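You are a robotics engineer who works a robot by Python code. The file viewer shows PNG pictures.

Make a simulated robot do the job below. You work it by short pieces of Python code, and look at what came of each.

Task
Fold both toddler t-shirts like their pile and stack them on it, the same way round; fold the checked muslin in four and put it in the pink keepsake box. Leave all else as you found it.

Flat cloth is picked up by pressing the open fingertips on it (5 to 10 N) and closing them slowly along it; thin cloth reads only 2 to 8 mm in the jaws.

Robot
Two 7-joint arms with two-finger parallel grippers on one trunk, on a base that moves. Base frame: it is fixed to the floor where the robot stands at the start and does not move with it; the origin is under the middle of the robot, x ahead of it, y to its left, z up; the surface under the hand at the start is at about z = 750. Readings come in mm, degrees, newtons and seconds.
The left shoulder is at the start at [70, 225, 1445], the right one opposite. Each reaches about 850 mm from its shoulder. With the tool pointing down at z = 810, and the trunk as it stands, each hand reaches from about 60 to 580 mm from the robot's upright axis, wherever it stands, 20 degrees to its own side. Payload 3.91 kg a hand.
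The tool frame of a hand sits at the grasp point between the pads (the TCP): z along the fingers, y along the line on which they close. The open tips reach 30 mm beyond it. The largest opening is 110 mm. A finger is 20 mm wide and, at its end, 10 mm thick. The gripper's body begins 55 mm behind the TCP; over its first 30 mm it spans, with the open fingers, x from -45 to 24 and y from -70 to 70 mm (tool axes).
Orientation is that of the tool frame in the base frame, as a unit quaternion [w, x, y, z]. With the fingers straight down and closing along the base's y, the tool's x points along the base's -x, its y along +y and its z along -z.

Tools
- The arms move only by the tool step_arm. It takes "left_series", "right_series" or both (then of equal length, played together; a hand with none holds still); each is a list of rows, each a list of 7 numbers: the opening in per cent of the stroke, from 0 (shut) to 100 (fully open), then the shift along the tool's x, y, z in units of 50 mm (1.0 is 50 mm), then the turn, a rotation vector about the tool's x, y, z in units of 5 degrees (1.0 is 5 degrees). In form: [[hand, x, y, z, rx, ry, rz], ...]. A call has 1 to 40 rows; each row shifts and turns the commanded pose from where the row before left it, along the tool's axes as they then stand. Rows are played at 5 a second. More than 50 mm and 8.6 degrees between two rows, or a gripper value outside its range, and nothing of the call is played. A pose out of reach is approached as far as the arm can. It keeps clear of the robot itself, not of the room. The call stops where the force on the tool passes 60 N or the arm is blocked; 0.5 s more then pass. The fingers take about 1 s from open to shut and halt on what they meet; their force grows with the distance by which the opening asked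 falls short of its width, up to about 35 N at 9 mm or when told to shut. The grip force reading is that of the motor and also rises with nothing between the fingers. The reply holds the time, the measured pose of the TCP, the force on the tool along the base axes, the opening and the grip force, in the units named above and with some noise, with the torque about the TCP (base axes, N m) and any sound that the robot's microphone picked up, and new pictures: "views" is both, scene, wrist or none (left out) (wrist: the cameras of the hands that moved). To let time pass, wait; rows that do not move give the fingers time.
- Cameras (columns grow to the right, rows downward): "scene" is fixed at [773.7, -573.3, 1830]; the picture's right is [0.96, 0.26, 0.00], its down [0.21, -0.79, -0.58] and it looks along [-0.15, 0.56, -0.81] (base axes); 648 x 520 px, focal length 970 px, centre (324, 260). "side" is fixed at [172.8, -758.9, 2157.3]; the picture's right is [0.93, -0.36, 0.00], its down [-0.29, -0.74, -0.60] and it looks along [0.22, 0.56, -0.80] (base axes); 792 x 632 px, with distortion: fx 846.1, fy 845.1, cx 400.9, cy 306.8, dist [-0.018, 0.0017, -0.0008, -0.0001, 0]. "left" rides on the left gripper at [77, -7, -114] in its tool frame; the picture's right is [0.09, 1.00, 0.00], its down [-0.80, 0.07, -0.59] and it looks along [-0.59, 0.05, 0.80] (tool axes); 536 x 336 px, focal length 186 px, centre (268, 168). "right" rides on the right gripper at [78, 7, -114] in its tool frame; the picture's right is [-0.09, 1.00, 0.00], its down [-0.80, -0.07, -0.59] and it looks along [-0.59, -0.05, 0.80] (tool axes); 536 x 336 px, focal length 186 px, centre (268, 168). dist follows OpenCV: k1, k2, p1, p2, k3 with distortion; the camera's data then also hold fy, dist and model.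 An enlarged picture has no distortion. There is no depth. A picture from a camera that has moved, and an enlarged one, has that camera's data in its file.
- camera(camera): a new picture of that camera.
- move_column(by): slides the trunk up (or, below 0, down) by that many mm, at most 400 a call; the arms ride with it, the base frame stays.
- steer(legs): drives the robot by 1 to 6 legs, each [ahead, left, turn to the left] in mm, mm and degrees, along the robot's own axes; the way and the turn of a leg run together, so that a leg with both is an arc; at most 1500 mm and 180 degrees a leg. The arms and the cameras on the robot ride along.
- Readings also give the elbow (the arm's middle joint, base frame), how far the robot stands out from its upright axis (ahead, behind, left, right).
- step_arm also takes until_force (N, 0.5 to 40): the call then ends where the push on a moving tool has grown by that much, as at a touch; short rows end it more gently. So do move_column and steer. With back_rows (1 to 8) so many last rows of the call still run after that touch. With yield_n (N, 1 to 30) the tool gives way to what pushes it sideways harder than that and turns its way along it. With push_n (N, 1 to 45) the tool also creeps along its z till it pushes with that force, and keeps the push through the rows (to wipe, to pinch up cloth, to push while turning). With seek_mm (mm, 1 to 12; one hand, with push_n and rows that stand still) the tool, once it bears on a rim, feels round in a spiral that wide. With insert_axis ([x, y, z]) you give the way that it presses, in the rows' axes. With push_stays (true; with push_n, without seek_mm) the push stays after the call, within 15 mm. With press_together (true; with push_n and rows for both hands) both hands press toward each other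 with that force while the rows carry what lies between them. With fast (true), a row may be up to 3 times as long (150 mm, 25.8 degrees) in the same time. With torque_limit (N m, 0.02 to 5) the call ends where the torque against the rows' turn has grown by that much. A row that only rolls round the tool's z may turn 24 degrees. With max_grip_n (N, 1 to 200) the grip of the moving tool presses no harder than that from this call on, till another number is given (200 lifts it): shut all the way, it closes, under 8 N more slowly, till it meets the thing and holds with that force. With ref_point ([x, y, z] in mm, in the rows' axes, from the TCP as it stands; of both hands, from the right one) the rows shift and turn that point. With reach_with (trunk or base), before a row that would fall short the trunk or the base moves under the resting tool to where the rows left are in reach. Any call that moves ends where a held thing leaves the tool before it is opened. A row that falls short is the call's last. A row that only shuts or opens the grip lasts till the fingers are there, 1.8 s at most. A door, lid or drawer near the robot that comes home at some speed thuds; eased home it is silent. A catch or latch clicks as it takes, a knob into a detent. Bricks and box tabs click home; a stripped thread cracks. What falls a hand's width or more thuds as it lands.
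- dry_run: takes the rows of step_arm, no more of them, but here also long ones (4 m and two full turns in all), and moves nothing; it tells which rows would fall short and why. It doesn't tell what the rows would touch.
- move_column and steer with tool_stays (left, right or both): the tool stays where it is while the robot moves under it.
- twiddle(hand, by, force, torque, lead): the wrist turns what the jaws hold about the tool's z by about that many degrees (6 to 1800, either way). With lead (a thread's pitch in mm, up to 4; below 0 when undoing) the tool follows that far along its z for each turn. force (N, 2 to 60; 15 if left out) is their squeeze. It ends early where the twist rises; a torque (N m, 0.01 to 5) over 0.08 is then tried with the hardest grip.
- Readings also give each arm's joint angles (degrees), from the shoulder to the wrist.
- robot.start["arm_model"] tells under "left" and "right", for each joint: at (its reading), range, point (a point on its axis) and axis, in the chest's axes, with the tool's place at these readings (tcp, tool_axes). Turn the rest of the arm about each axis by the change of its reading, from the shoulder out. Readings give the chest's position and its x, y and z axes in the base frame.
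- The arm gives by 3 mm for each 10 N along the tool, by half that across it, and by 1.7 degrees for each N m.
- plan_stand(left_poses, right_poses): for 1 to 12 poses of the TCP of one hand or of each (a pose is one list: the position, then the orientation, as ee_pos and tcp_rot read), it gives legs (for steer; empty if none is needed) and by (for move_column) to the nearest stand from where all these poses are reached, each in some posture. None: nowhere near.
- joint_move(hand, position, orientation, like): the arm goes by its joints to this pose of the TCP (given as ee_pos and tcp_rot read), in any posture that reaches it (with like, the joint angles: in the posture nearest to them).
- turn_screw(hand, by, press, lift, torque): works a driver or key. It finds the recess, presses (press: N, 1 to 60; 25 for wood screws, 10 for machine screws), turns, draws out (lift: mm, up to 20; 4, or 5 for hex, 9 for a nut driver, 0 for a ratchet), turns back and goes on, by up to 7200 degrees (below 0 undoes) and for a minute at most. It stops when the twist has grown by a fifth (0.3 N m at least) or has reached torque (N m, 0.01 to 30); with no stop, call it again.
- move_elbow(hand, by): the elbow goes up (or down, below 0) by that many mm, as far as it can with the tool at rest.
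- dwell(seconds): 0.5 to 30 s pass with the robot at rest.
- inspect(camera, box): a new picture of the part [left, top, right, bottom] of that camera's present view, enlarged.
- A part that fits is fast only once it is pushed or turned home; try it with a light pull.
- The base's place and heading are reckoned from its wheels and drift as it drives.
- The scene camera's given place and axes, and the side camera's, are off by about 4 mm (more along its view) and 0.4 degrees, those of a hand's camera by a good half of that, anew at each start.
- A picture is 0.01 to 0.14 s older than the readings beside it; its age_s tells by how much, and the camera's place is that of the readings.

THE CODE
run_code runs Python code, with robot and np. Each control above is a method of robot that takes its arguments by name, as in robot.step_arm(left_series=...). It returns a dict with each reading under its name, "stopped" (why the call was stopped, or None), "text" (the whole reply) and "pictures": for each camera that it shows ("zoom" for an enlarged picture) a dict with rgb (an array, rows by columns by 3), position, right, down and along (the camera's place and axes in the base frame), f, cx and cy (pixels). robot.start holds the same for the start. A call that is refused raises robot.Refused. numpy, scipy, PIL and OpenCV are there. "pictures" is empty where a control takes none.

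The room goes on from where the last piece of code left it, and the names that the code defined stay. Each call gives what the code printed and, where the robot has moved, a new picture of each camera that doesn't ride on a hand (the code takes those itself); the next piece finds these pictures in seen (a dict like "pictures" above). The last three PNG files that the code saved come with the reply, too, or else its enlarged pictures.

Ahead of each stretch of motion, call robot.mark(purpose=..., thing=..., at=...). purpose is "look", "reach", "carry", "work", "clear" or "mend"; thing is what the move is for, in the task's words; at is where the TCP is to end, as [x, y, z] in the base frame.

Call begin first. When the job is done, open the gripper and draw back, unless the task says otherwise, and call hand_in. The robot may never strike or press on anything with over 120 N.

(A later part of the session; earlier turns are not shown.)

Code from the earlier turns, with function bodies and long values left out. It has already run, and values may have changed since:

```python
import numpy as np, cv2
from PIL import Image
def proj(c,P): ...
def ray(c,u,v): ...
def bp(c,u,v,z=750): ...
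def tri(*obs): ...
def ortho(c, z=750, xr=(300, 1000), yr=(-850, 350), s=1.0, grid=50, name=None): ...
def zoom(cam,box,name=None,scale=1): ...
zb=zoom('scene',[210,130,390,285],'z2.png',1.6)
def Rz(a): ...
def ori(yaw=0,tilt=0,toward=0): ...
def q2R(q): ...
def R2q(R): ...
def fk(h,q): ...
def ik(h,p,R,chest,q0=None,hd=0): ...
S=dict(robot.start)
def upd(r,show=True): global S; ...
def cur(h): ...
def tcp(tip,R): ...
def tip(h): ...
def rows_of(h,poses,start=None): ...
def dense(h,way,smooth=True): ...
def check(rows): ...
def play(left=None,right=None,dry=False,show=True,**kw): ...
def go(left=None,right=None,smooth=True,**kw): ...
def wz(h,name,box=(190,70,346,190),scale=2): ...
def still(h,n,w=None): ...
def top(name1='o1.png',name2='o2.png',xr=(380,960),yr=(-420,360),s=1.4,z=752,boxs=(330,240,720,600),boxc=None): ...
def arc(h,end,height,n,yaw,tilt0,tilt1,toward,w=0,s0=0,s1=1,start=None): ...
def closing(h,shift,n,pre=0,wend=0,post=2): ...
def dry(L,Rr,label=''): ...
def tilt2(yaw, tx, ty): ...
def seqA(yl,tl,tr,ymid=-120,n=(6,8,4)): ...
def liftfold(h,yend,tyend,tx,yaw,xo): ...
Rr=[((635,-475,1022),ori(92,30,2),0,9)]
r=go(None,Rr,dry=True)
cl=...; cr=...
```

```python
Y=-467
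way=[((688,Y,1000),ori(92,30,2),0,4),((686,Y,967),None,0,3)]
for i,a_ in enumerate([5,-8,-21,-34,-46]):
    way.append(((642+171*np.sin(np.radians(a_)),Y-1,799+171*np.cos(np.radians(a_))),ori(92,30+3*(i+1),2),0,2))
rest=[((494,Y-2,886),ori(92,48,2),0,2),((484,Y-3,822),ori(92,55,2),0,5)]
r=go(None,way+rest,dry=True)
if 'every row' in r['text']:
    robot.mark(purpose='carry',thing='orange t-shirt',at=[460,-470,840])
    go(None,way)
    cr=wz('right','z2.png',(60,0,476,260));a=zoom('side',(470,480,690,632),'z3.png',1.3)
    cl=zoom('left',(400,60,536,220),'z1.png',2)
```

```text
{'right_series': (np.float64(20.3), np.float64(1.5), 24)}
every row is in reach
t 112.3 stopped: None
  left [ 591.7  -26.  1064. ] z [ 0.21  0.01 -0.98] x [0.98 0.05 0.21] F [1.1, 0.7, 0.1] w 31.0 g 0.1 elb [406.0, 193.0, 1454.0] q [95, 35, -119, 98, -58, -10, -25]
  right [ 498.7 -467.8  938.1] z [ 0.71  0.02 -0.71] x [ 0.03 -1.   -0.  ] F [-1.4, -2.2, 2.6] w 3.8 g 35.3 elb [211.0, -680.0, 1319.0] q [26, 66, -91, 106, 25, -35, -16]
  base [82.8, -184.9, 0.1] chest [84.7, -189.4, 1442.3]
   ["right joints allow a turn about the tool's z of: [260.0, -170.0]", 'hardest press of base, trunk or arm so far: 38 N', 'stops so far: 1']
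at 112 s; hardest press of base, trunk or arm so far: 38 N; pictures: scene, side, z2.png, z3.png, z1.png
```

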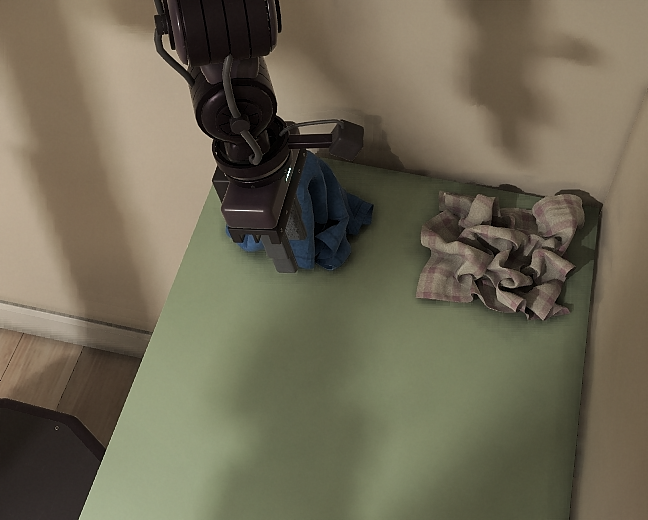

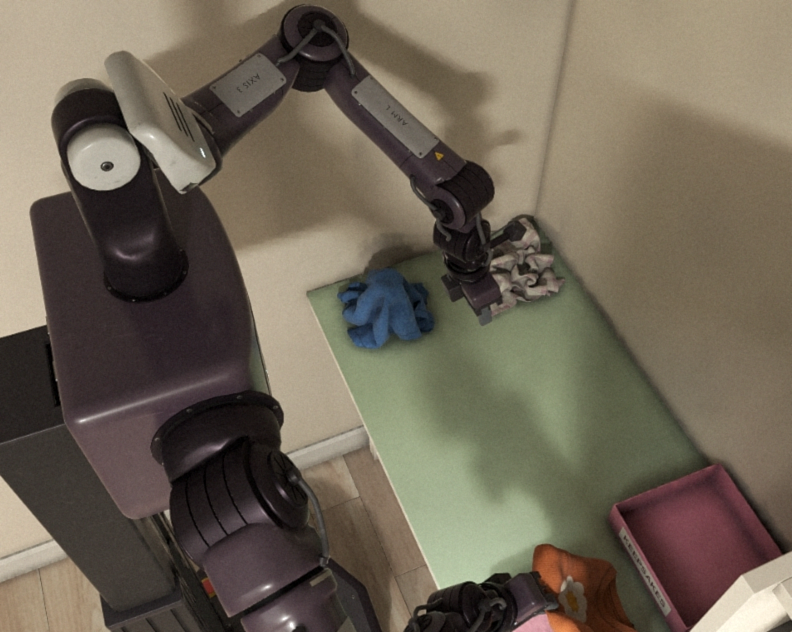

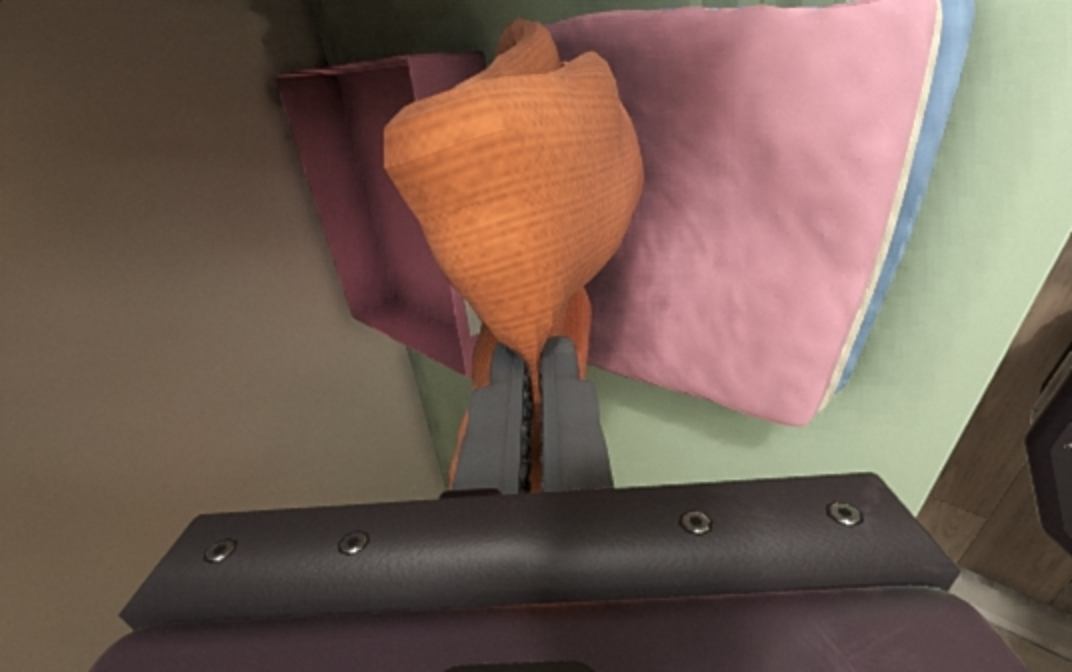

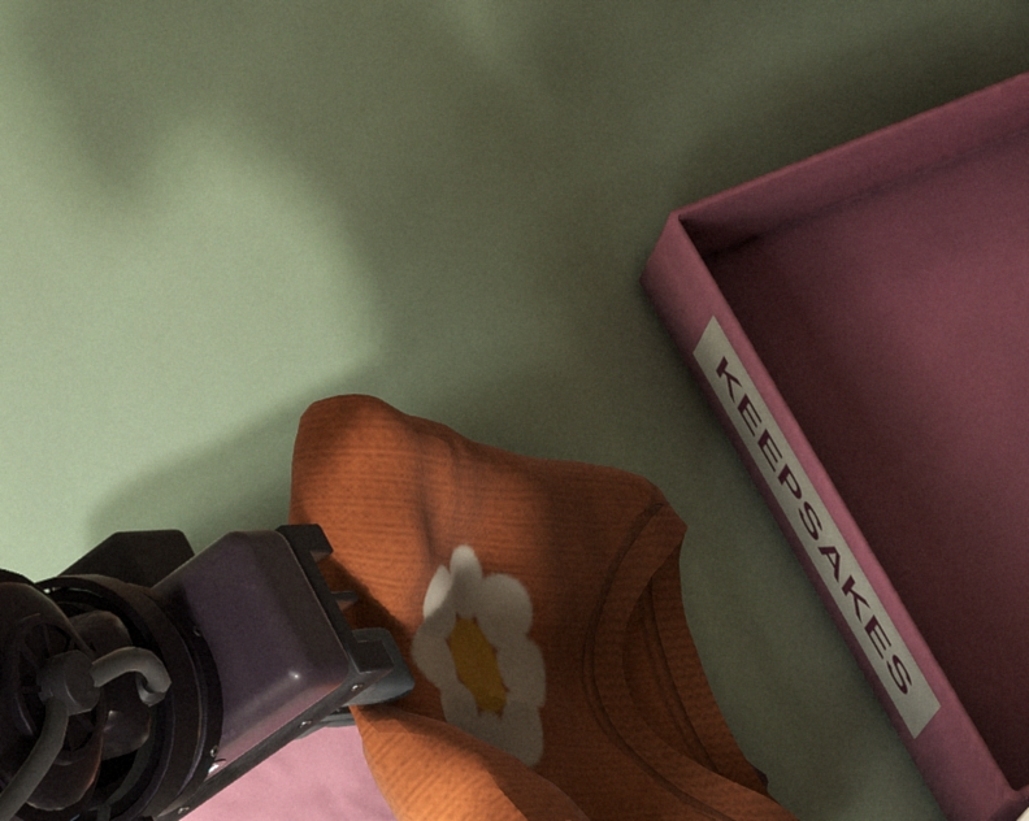

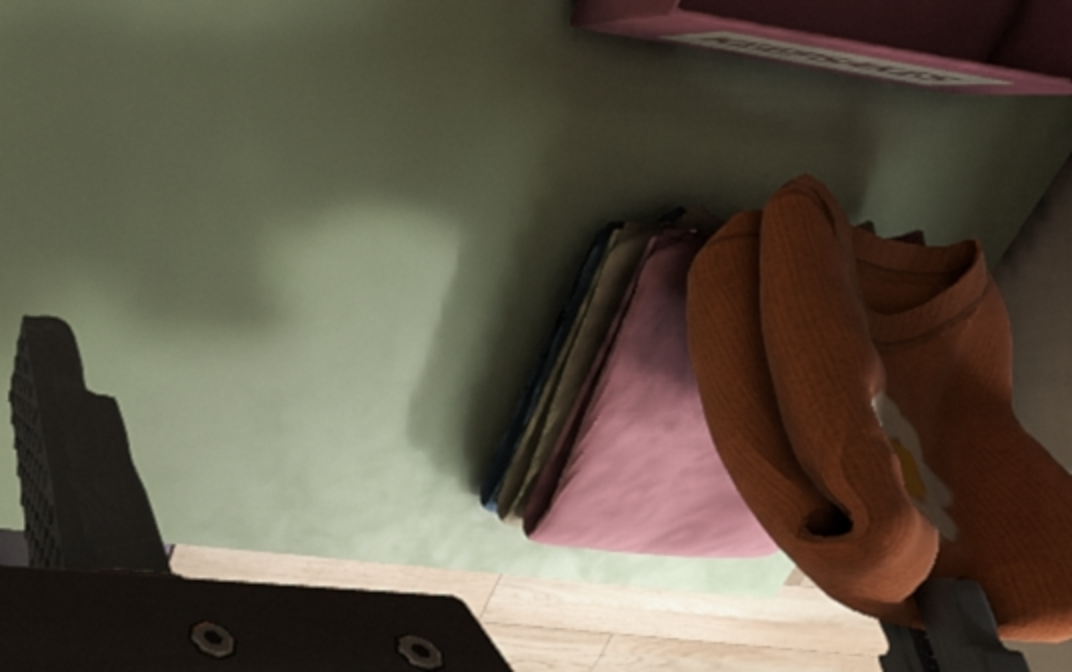

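```python
print(tri((cl,805/2,177/2),(a,655/1.3,485/1.3)),[bp(cl,975/2,243/2,z) for z in (805,815,825)],[bp(a,685/1.3,527/1.3,z) for z in (805,815,825)])
go(None,[((494,-468,886),ori(92,48,2),0,2),((482,-470,824),ori(92,55,2),0,6)])
cr=wz('right','z2.png',(60,0,476,260));a=zoom('side',(470,480,690,632),'z3.png',1.3)
cl=zoom('left',(400,60,536,220),'z1.png',2)
```

```text
(array([ 666.2 , -419.74,  818.69]), [array([ 0.7, -0.6]), array([-1.5,  0.5])]) [array([ 649.69, -538.13,  805.  ]), array([ 649.51, -524.62,  815.  ]), array([ 649.33, -511.11,  825.  ])] [array([ 674.2 , -433.25,  805.  ]), array([ 670.5 , -435.66,  815.  ]), array([ 666.79, -438.06,  825.  ])]
t 114.3 stopped: None
  left [ 591.6  -25.8 1064. ] z [ 0.21  0.01 -0.98] x [0.98 0.05 0.21] F [0.7, 0.7, 0.1] w 31.0 g 0.1 elb [406.0, 193.0, 1454.0] q [95, 35, -119, 98, -58, -10, -25]
  right [ 457.4 -470.3  841.3] z [ 0.82  0.03 -0.57] x [ 0.04 -1.   -0.  ] F [-2.0, -3.0, 4.6] w 3.8 g 35.2 elb [205.0, -627.0, 1239.0] q [16, 49, -98, 79, 50, -22, -20]
  base [82.8, -184.9, 0.1] chest [84.3, -189.0, 1442.0]
   ["right joints allow a turn about the tool's z of: [270.0, -170.0]", 'hardest press of base, trunk or arm so far: 38 N', 'stops so far: 1']
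at 117 s; hardest press of base, trunk or arm so far: 38 N; pictures: scene, side, z2.png, z3.png, z1.png
```

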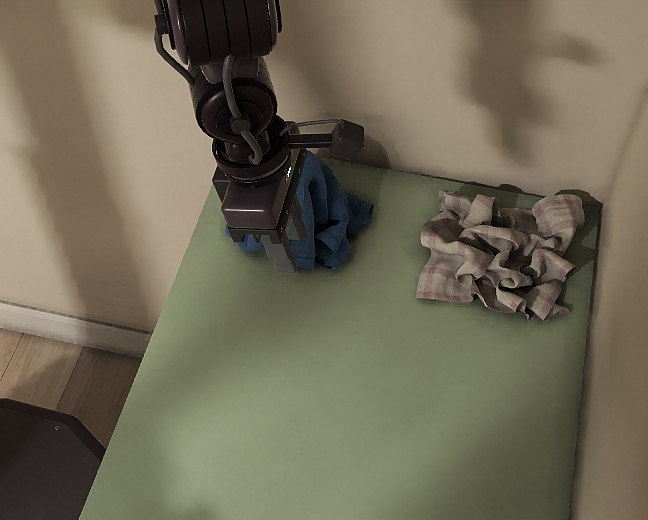

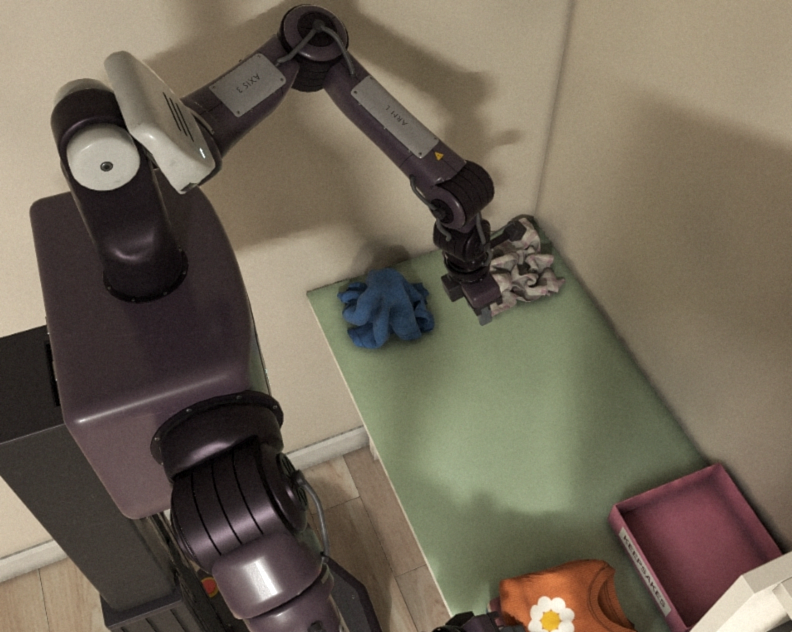

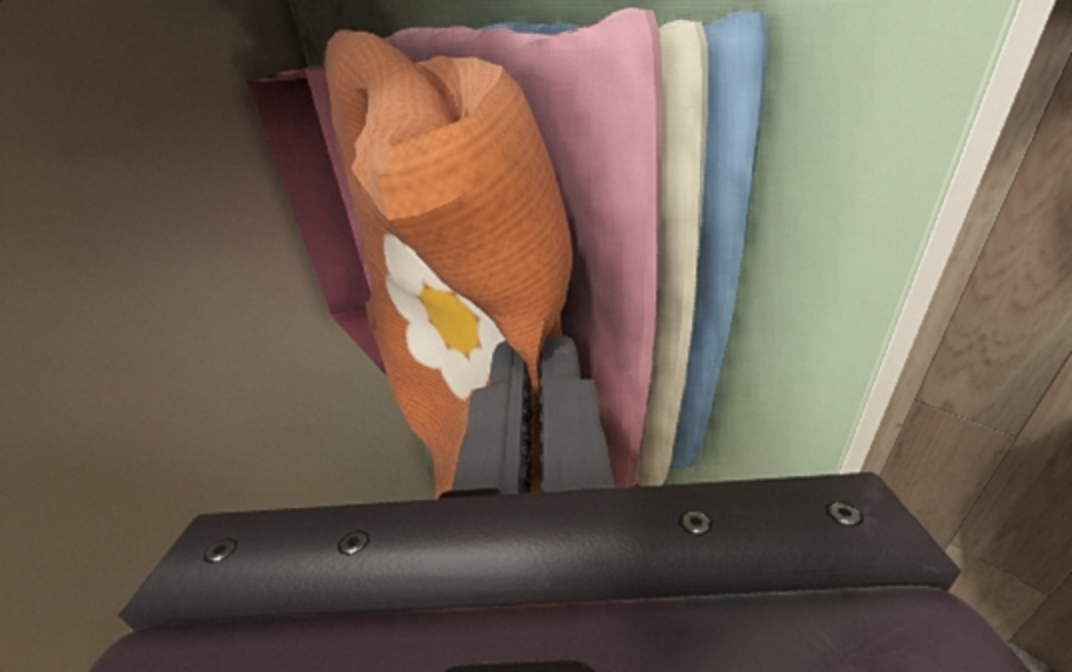

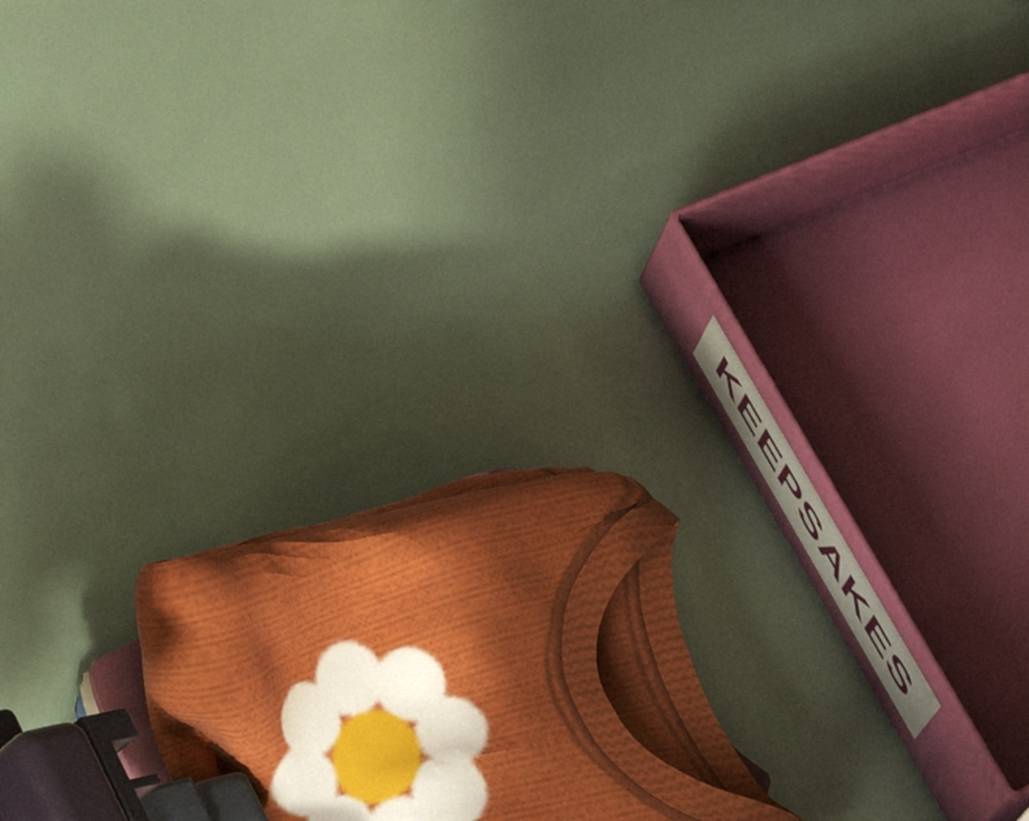

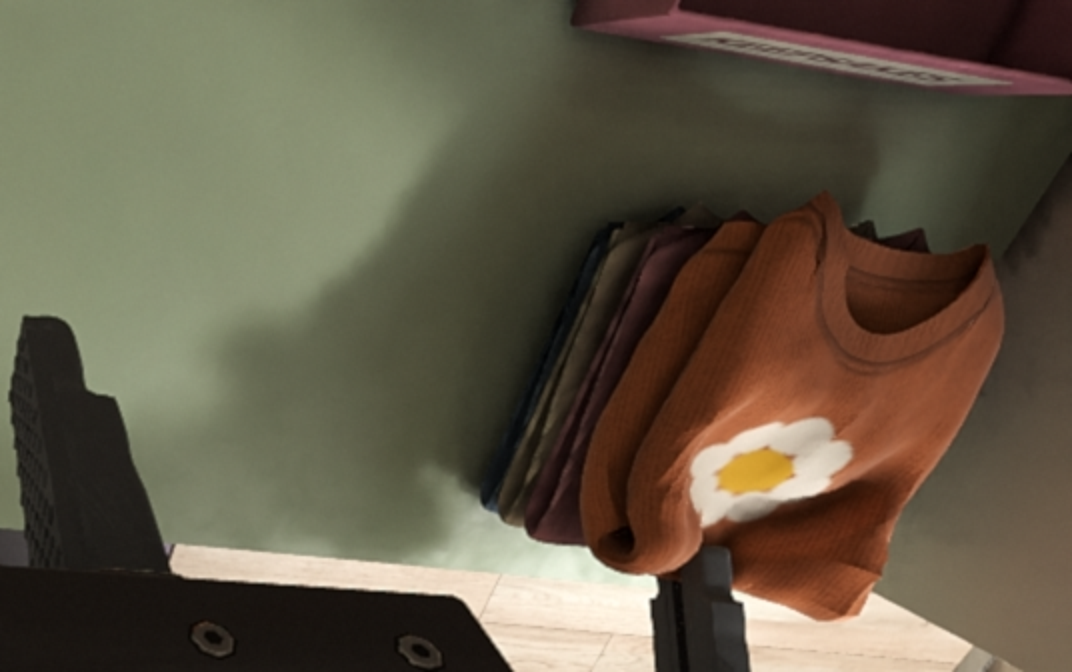

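```python
print(tri((cl,826/2,192/2),(a,678/1.3,522/1.3)))
t=tip('right')
go(None,[(t+[-10,2,-2],None,0,3)],show=False)
robot.mark(purpose='clear',thing='orange t-shirt',at=[400,-440,900])
t=tip('right')
go(None,[(t+[0,0,4],None,26,2),(t+[0,0,4],None,26,2),(t+[-45,0,10],None,26,4),(t+[-55,30,80],ori(92,45,2),30,4)])
cr=wz('right','z2.png',(60,0,476,260));a=zoom('side',(470,480,690,632),'z3.png',1.3)
cl=zoom('left',(400,60,536,220),'z1.png',2)
```

```text
(array([ 663.92, -433.88,  819.67]), [array([ 3.8, -3.2]), array([-7.5,  1.9])])
t 125.5 stopped: None
  left [ 591.8  -25.7 1064. ] z [ 0.21  0.01 -0.98] x [0.98 0.05 0.21] F [0.4, 0.9, -0.7] w 31.0 g 0.0 elb [406.0, 193.0, 1454.0] q [95, 35, -119, 98, -58, -10, -25]
  right [ 395.9 -438.2  923.3] z [ 0.71  0.02 -0.71] x [ 0.03 -1.    0.  ] F [-2.8, -2.7, 1.6] w 30.4 g 0.1 elb [189.0, -673.0, 1296.0] q [16, 64, -100, 110, 50, -36, -32]
  base [82.8, -184.9, 0.1] chest [84.2, -189.1, 1442.7]
   ["right joints allow a turn about the tool's z of: [210.0, -150.0]", 'hardest press of base, trunk or arm so far: 38 N', 'stops so far: 1']
at 126 s; hardest press of base, trunk or arm so far: 38 N; pictures: scene, side, z2.png, z3.png, z1.png
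```

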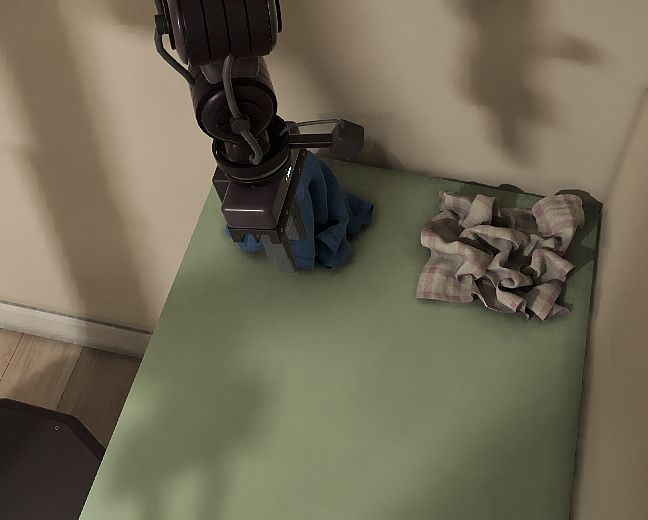

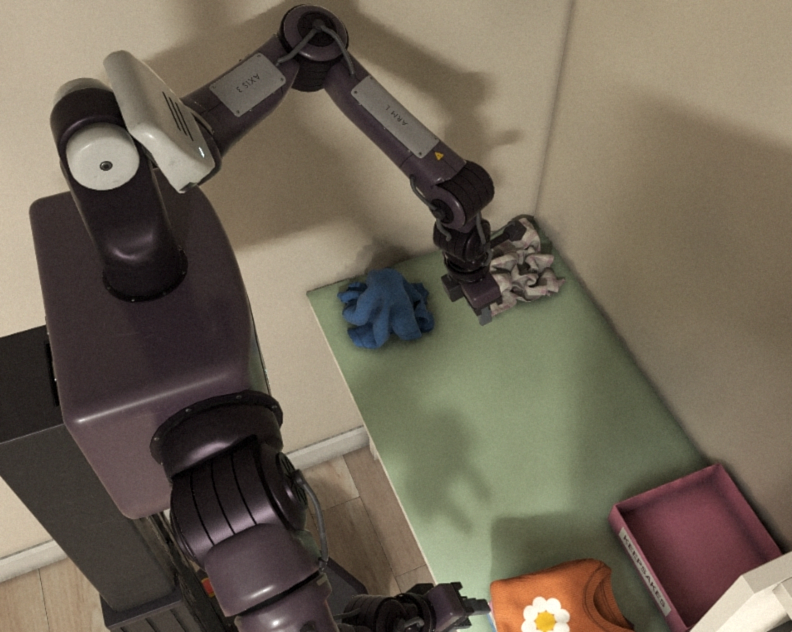

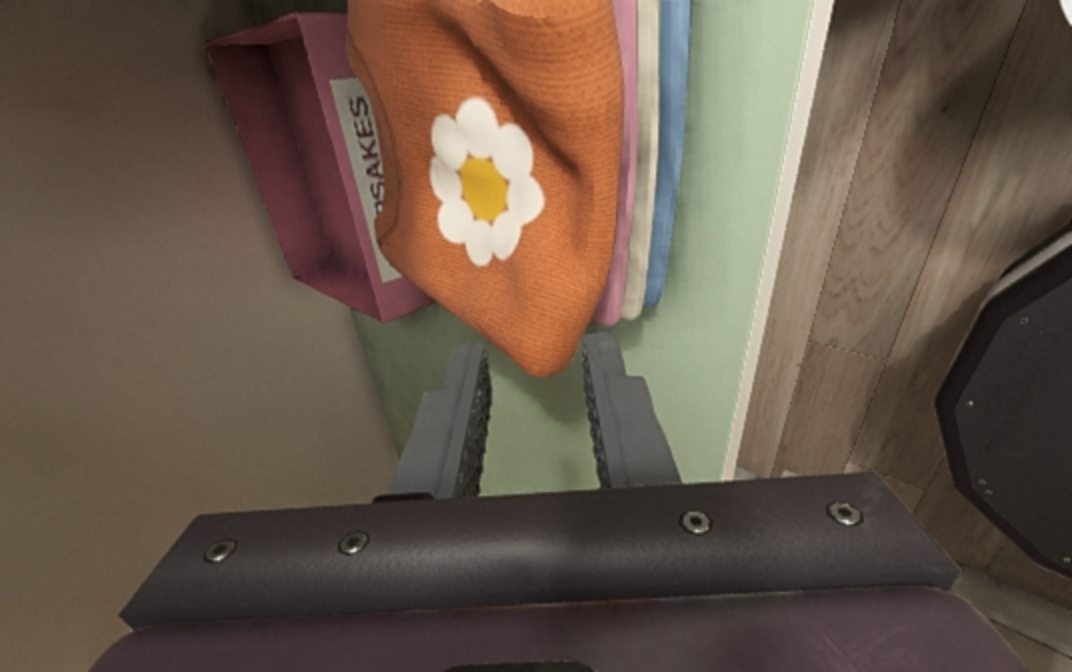

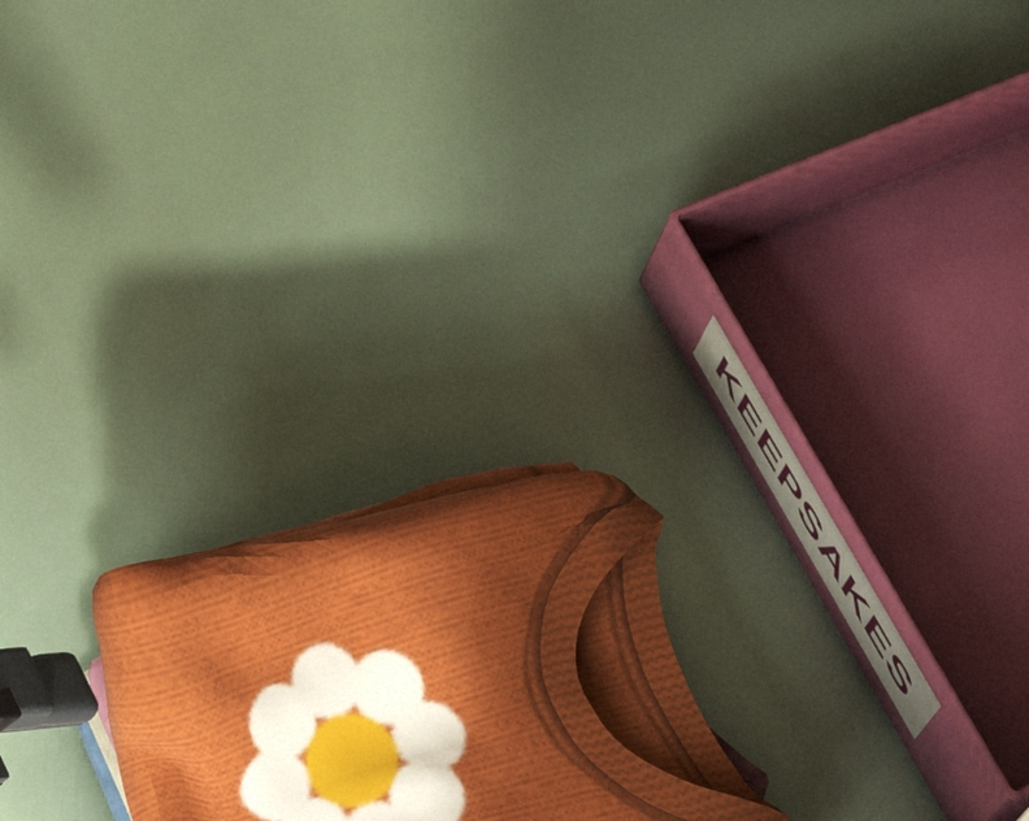

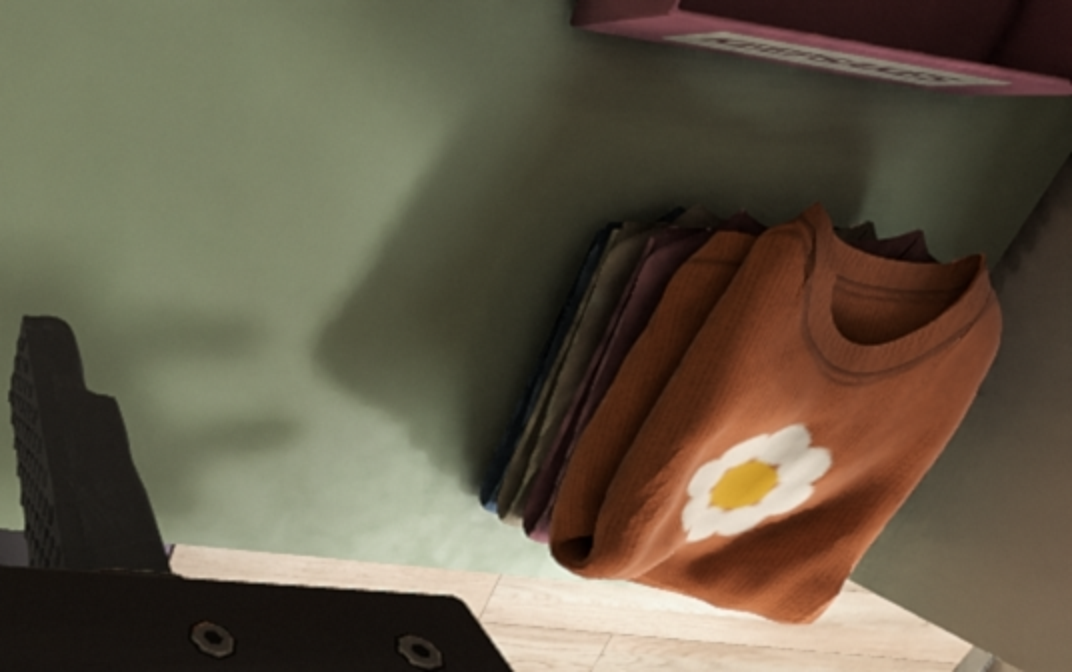

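```python
cr2=wz('right','z2.png',(120,0,400,190))
print('near-left',tri((cr,540/2,372/2),(a,102/1.3,578/1.3)))
print('flower',tri((cr,485/2,190/2),(a,352/1.3,760/1.3),(cl,744/2,485/2)))
print('collar L',tri((cl,818/2,206/2),(a,662/1.3,518/1.3),(cr,380/2,247/2)))
for z in (820,835,850,865): print(z,bp(cl,812/2,620/2,z),bp(cl,982/2,254/2,z),bp(cl,1000/2,320/2,z))
```

```text
near-left (array([ 467.6 , -390.84,  851.29]), [array([0.6, 1.4]), array([2.9, 2.4])])
flower (array([ 520.27, -468.35,  831.29]), [array([0.5, 1.3]), array([-5.4,  2.3]), array([ 3.3, -1.9])])
collar L (array([ 656.67, -425.34,  826.79]), [array([ 2.7, -2.5]), array([-15.8, -12.5]), array([-1.1, -5.2])])
820 [ 435.26 -572.73  820.  ] [ 645.2  -524.87  820.  ] [ 616.92 -556.7   820.  ]
835 [ 443.64 -550.24  835.  ] [ 645.09 -504.31  835.  ] [ 617.96 -534.86  835.  ]
850 [ 452.01 -527.74  850.  ] [ 644.99 -483.75  850.  ] [ 619.   -513.01  850.  ]
865 [ 460.39 -505.25  865.  ] [ 644.88 -463.19  865.  ] [ 620.03 -491.16  865.  ]
at 126 s; hardest press of base, trunk or arm so far: 38 N; pictures: z2.png
```

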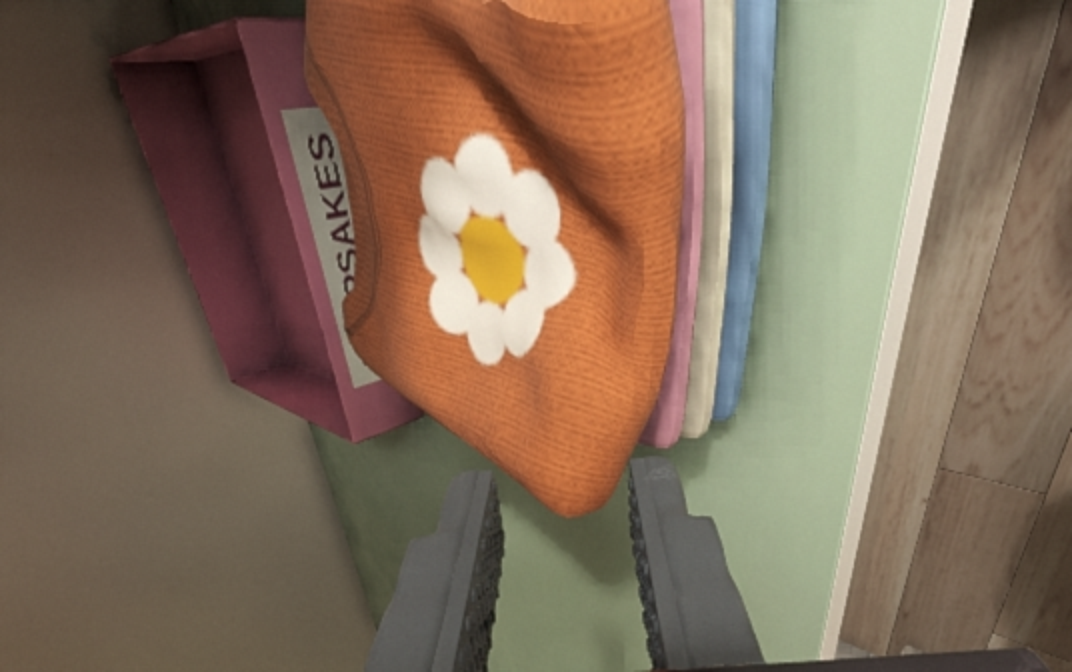

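```python
robot.mark(purpose='work',thing='orange t-shirt',at=[474,-468,842])
Rp=ori(2,15,2)
way=[((480,-466,885),Rp,60,12),((480,-466,850),Rp,66,3),((480,-468,822),Rp,110,5)]
r=go(None,way,dry=True)
if 'every row' in r['text']:
    go(None,way)
    play(None,still('right',6),push_n=6)
    print(tip('right'))
    cr=wz('right','z2.png',(60,0,476,260));cl=zoom('left',(400,60,536,220),'z1.png',2)
```

```text
{'right_series': (np.float64(11.7), np.float64(7.8), 20)}
every row is in reach
t 129.9 stopped: None
  left [ 591.8  -25.8 1063.9] z [ 0.21  0.01 -0.98] x [0.98 0.05 0.21] F [1.0, 0.4, -0.9] w 31.0 g 0.1 elb [406.0, 193.0, 1455.0] q [95, 35, -119, 98, -58, -10, -25]
  right [ 472.  -468.7  851.3] z [ 0.26  0.01 -0.97] x [-0.97 -0.03 -0.26] F [-0.7, -1.4, 2.7] w 109.9 g 0.1 elb [201.0, -641.0, 1253.0] q [12, 52, -55, 90, -31, -37, 86]
  base [82.8, -184.9, 0.1] chest [84.9, -189.1, 1442.8]
   ["right joints allow a turn about the tool's z of: [190.0, -300.0]", 'hardest press of base, trunk or arm so far: 38 N', 'stops so far: 1']
t 131.7 stopped: None
  left [ 591.8  -25.8 1063.9] z [ 0.21  0.01 -0.98] x [0.98 0.05 0.21] F [1.0, 0.4, -1.1] w 31.0 g 0.1 elb [406.0, 193.0, 1455.0] q [95, 35, -119, 98, -58, -10, -25]
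  right [ 472.9 -468.4  847.4] z [ 0.25  0.01 -0.97] x [-0.97 -0.03 -0.25] F [-1.0, -2.1, 2.7] w 109.9 g 0.0 elb [202.0, -639.0, 1251.0] q [12, 52, -55, 89, -31, -37, 85]
  base [82.8, -184.9, 0.1] chest [84.9, -189.1, 1442.8]
   ["right joints allow a turn about the tool's z of: [190.0, -300.0]", 'hardest press of base, trunk or arm so far: 38 N', 'stops so far: 1']
[ 480.51 -468.1   818.38]
at 133 s; hardest press of base, trunk or arm so far: 38 N; pictures: scene, side, z2.png, z1.png
```

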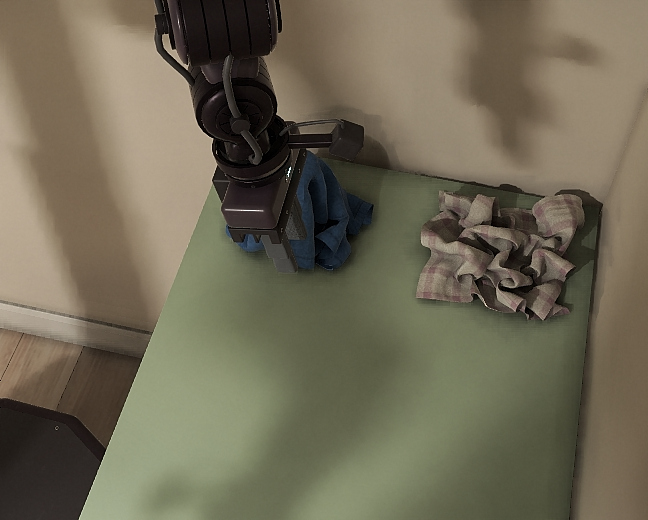

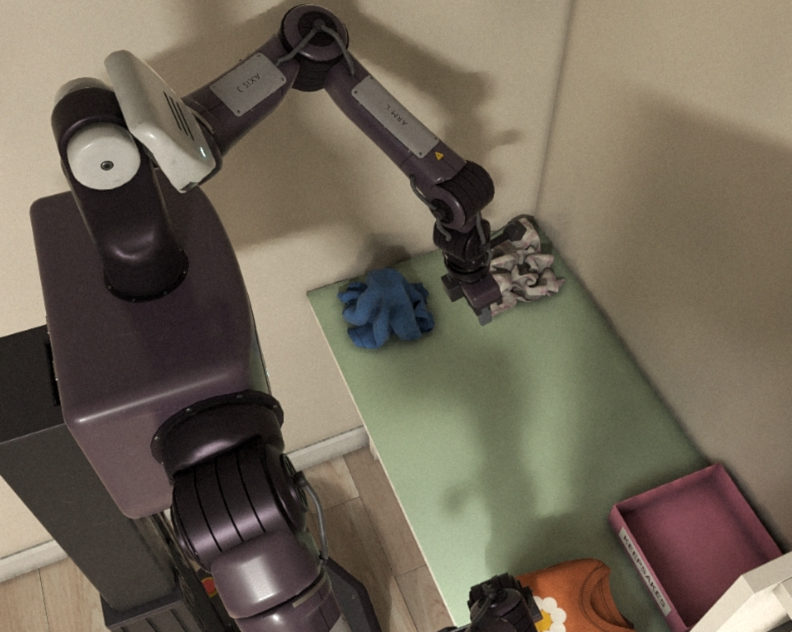

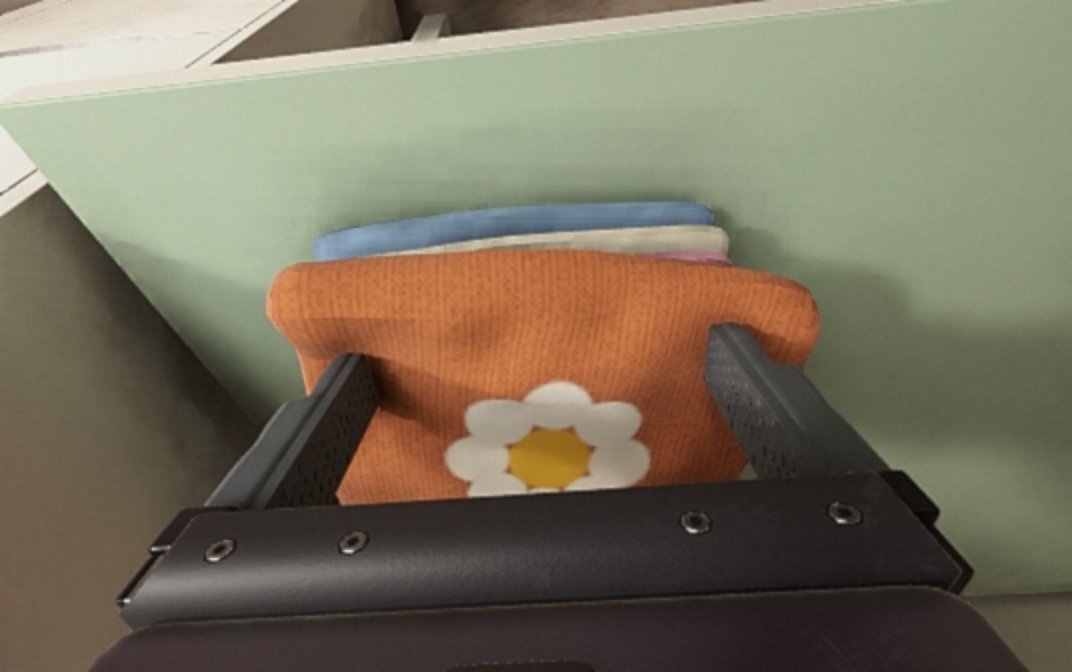

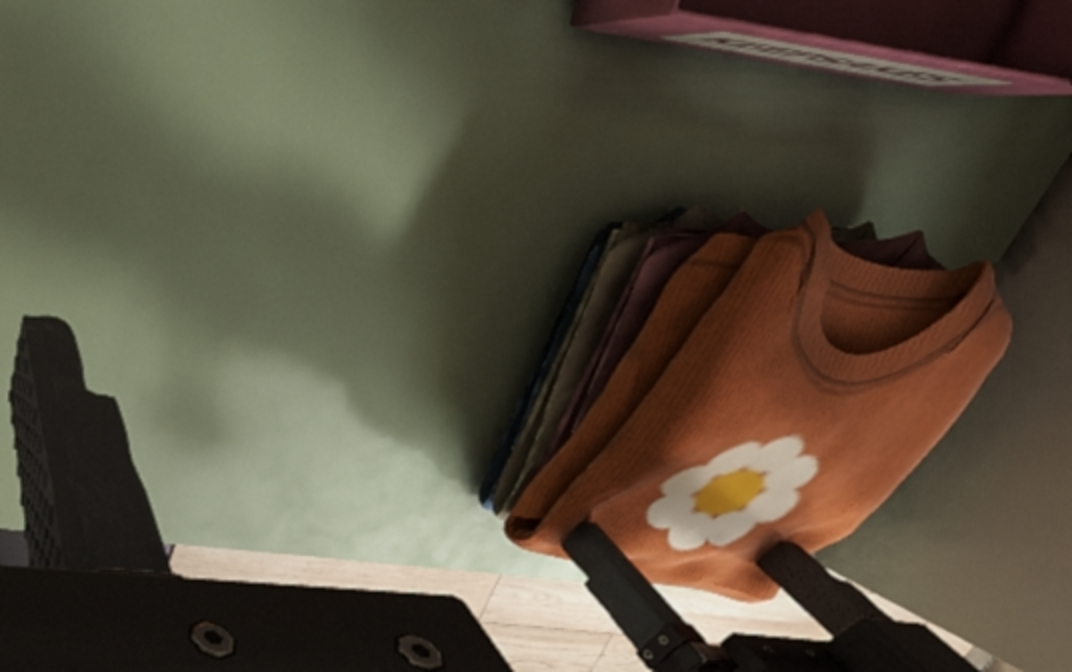

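```python
t=tip('right')
go(None,[(t+[1,-8,0],None,None,3),(t+[1,-8,-9],None,None,3)],until_force=8)
robot.mark(purpose='clear',thing='orange t-shirt',at=[500,-400,990])
t=tip('right')
go(None,[(t+[0,0,40],None,None,3),((520,-400,960),ori(2,25,2),60,5)])
cr=wz('right','z2.png',(60,0,476,260));a=zoom('side',(470,480,690,632),'z3.png',1.3);cl=zoom('left',(400,60,536,220),'z1.png',2)
```

```text
t 138.7 stopped: None
  left [ 591.7  -25.7 1063.9] z [ 0.21  0.01 -0.98] x [0.98 0.05 0.21] F [0.9, 0.3, -1.0] w 31.0 g 0.1 elb [406.0, 193.0, 1455.0] q [95, 35, -119, 98, -58, -10, -25]
  right [ 473.8 -476.8  838.8] z [ 0.26  0.01 -0.97] x [-0.97 -0.03 -0.26] F [-0.3, -0.7, 2.6] w 109.9 g 0.0 elb [202.0, -637.0, 1250.0] q [12, 51, -55, 86, -30, -35, 84]
  base [82.8, -184.9, 0.1] chest [84.8, -189.0, 1442.8]
   ["right joints allow a turn about the tool's z of: [190.0, -300.0]", 'hardest press of base, trunk or arm so far: 38 N', 'stops so far: 1']
t 140.7 stopped: None
  left [ 591.8  -25.3 1063.8] z [ 0.21  0.01 -0.98] x [0.98 0.05 0.21] F [0.9, 0.2, -0.9] w 31.0 g 0.0 elb [406.0, 194.0, 1454.0] q [95, 35, -119, 98, -58, -10, -25]
  right [ 507.  -399.8  987.3] z [ 0.43  0.01 -0.9 ] x [-0.9  -0.03 -0.43] F [-0.9, -1.3, 0.3] w 59.7 g 0.1 elb [210.0, -652.0, 1270.0] q [15, 55, -48, 113, -42, -52, 99]
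  base [82.8, -184.9, 0.1] chest [84.9, -188.4, 1442.6]
   ["right joints allow a turn about the tool's z of: [190.0, -310.0]", 'hardest press of base, trunk or arm so far: 38 N', 'stops so far: 1']
at 141 s; hardest press of base, trunk or arm so far: 38 N; pictures: scene, side, z2.png, z3.png, z1.png
```

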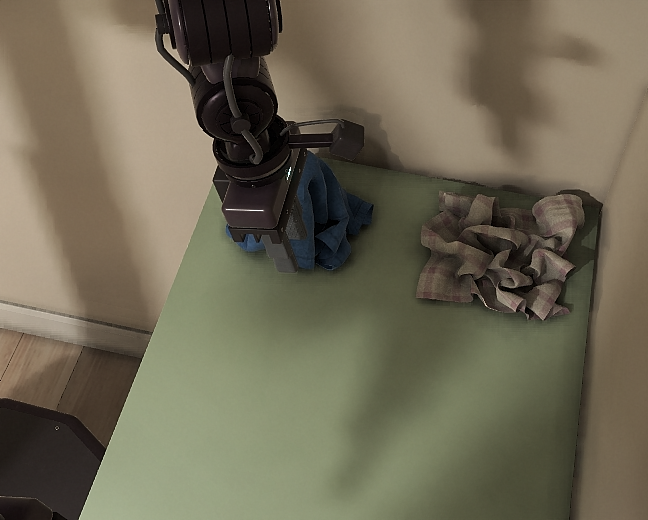

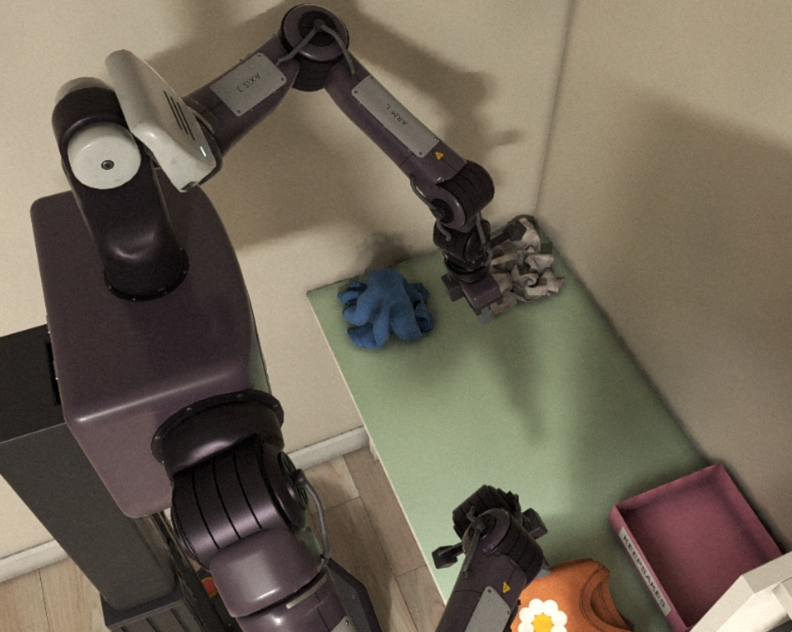

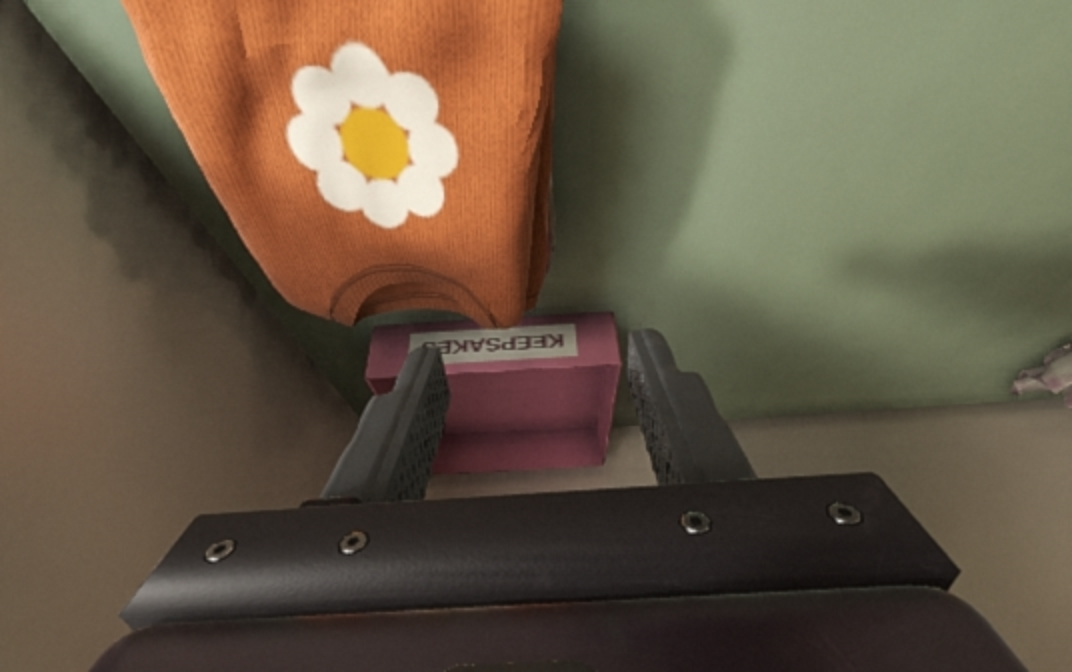

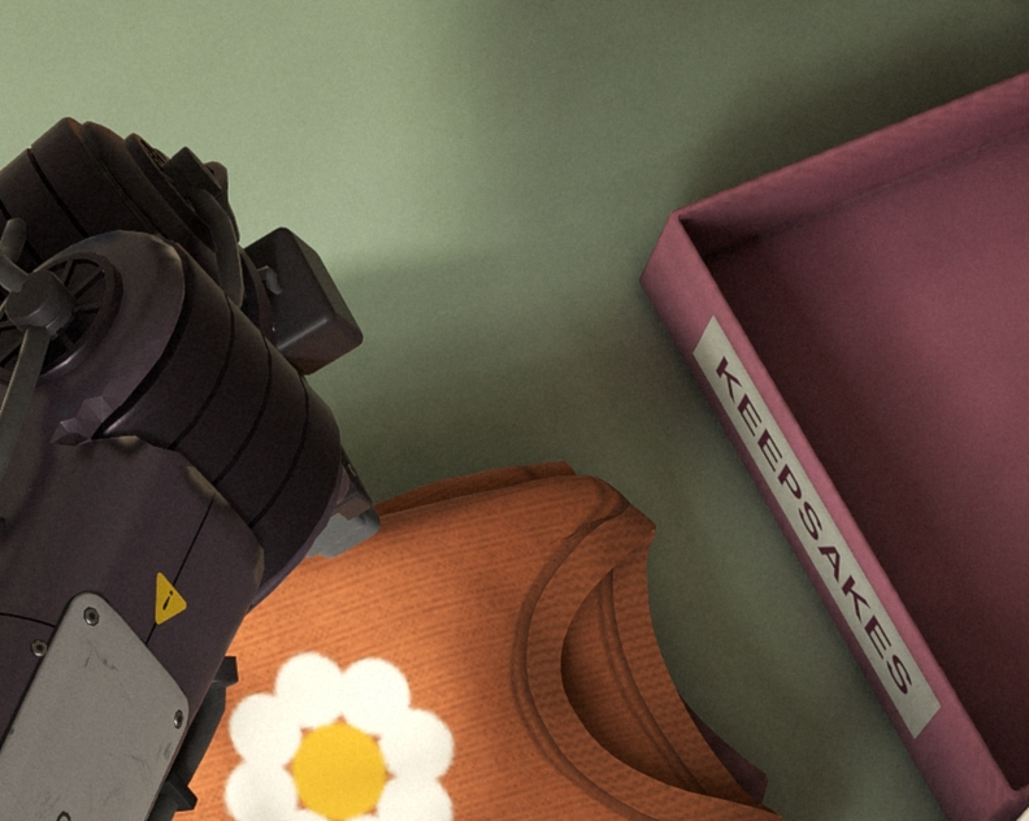

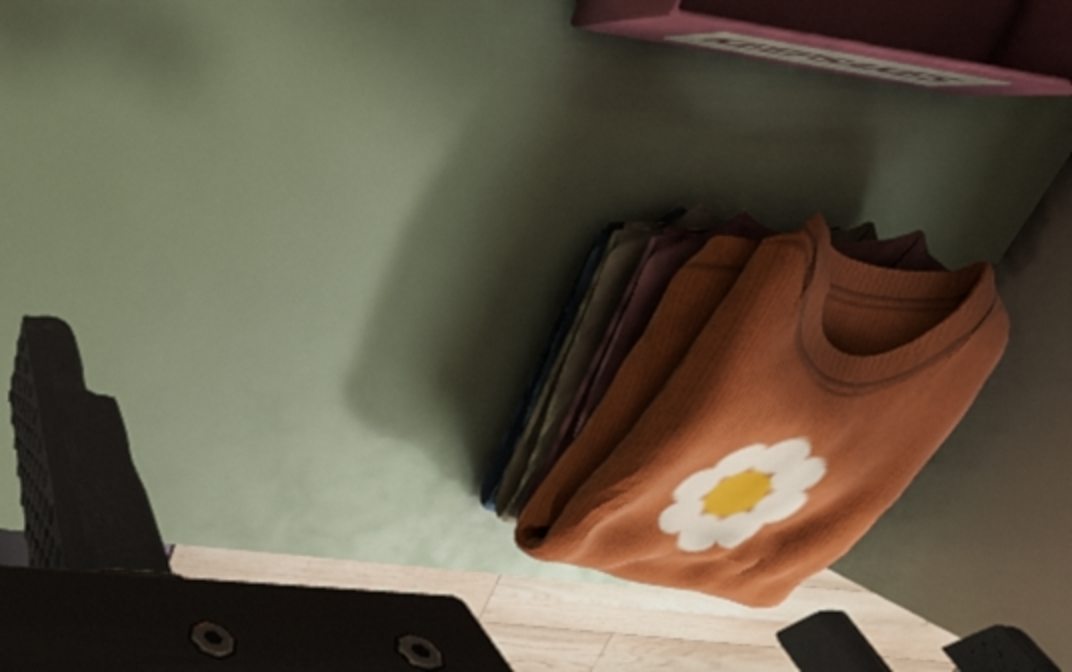

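```python
def boost(c,name,scale=1.0,g=0.65):
    im=(255*(np.clip(c['rgb']/255*1.15,0,1))**g).astype(np.uint8);I=Image.fromarray(im);I=I.resize((int(I.width*scale),int(I.height*scale)),Image.BICUBIC);I.save(name)
def zat(cam,P,half,name=None,scale=1.4,g=0.65):
    c=robot.camera(camera=cam)['pictures'][cam];H,W=c['rgb'].shape[:2]
    u,v=proj(c,P);d=np.dot(np.array(P,float)-c['position'],c['along']);hw=half*c['f']/d;hh=hw*H/W
    u=np.clip(u,min(hw,W/2),max(W-hw,W/2));v=np.clip(v,min(hh,H/2),max(H-hh,H/2))
    z=zoom(cam,(max(0,u-hw),max(0,v-hh),min(W,u+hw),min(H,v+hh)))
    if name: boost(z,name,scale,g)
    z['sc']=scale
    return z
bs=zat('side',(515,250,790),125,'z1.png',1.4);bl=zat('left',(520,250,780),190,'z2.png',2);boost(zb,'z3.png',1.6)
```

```text
at 141 s; hardest press of base, trunk or arm so far: 38 N; pictures: z1.png, z2.png, z3.png
```

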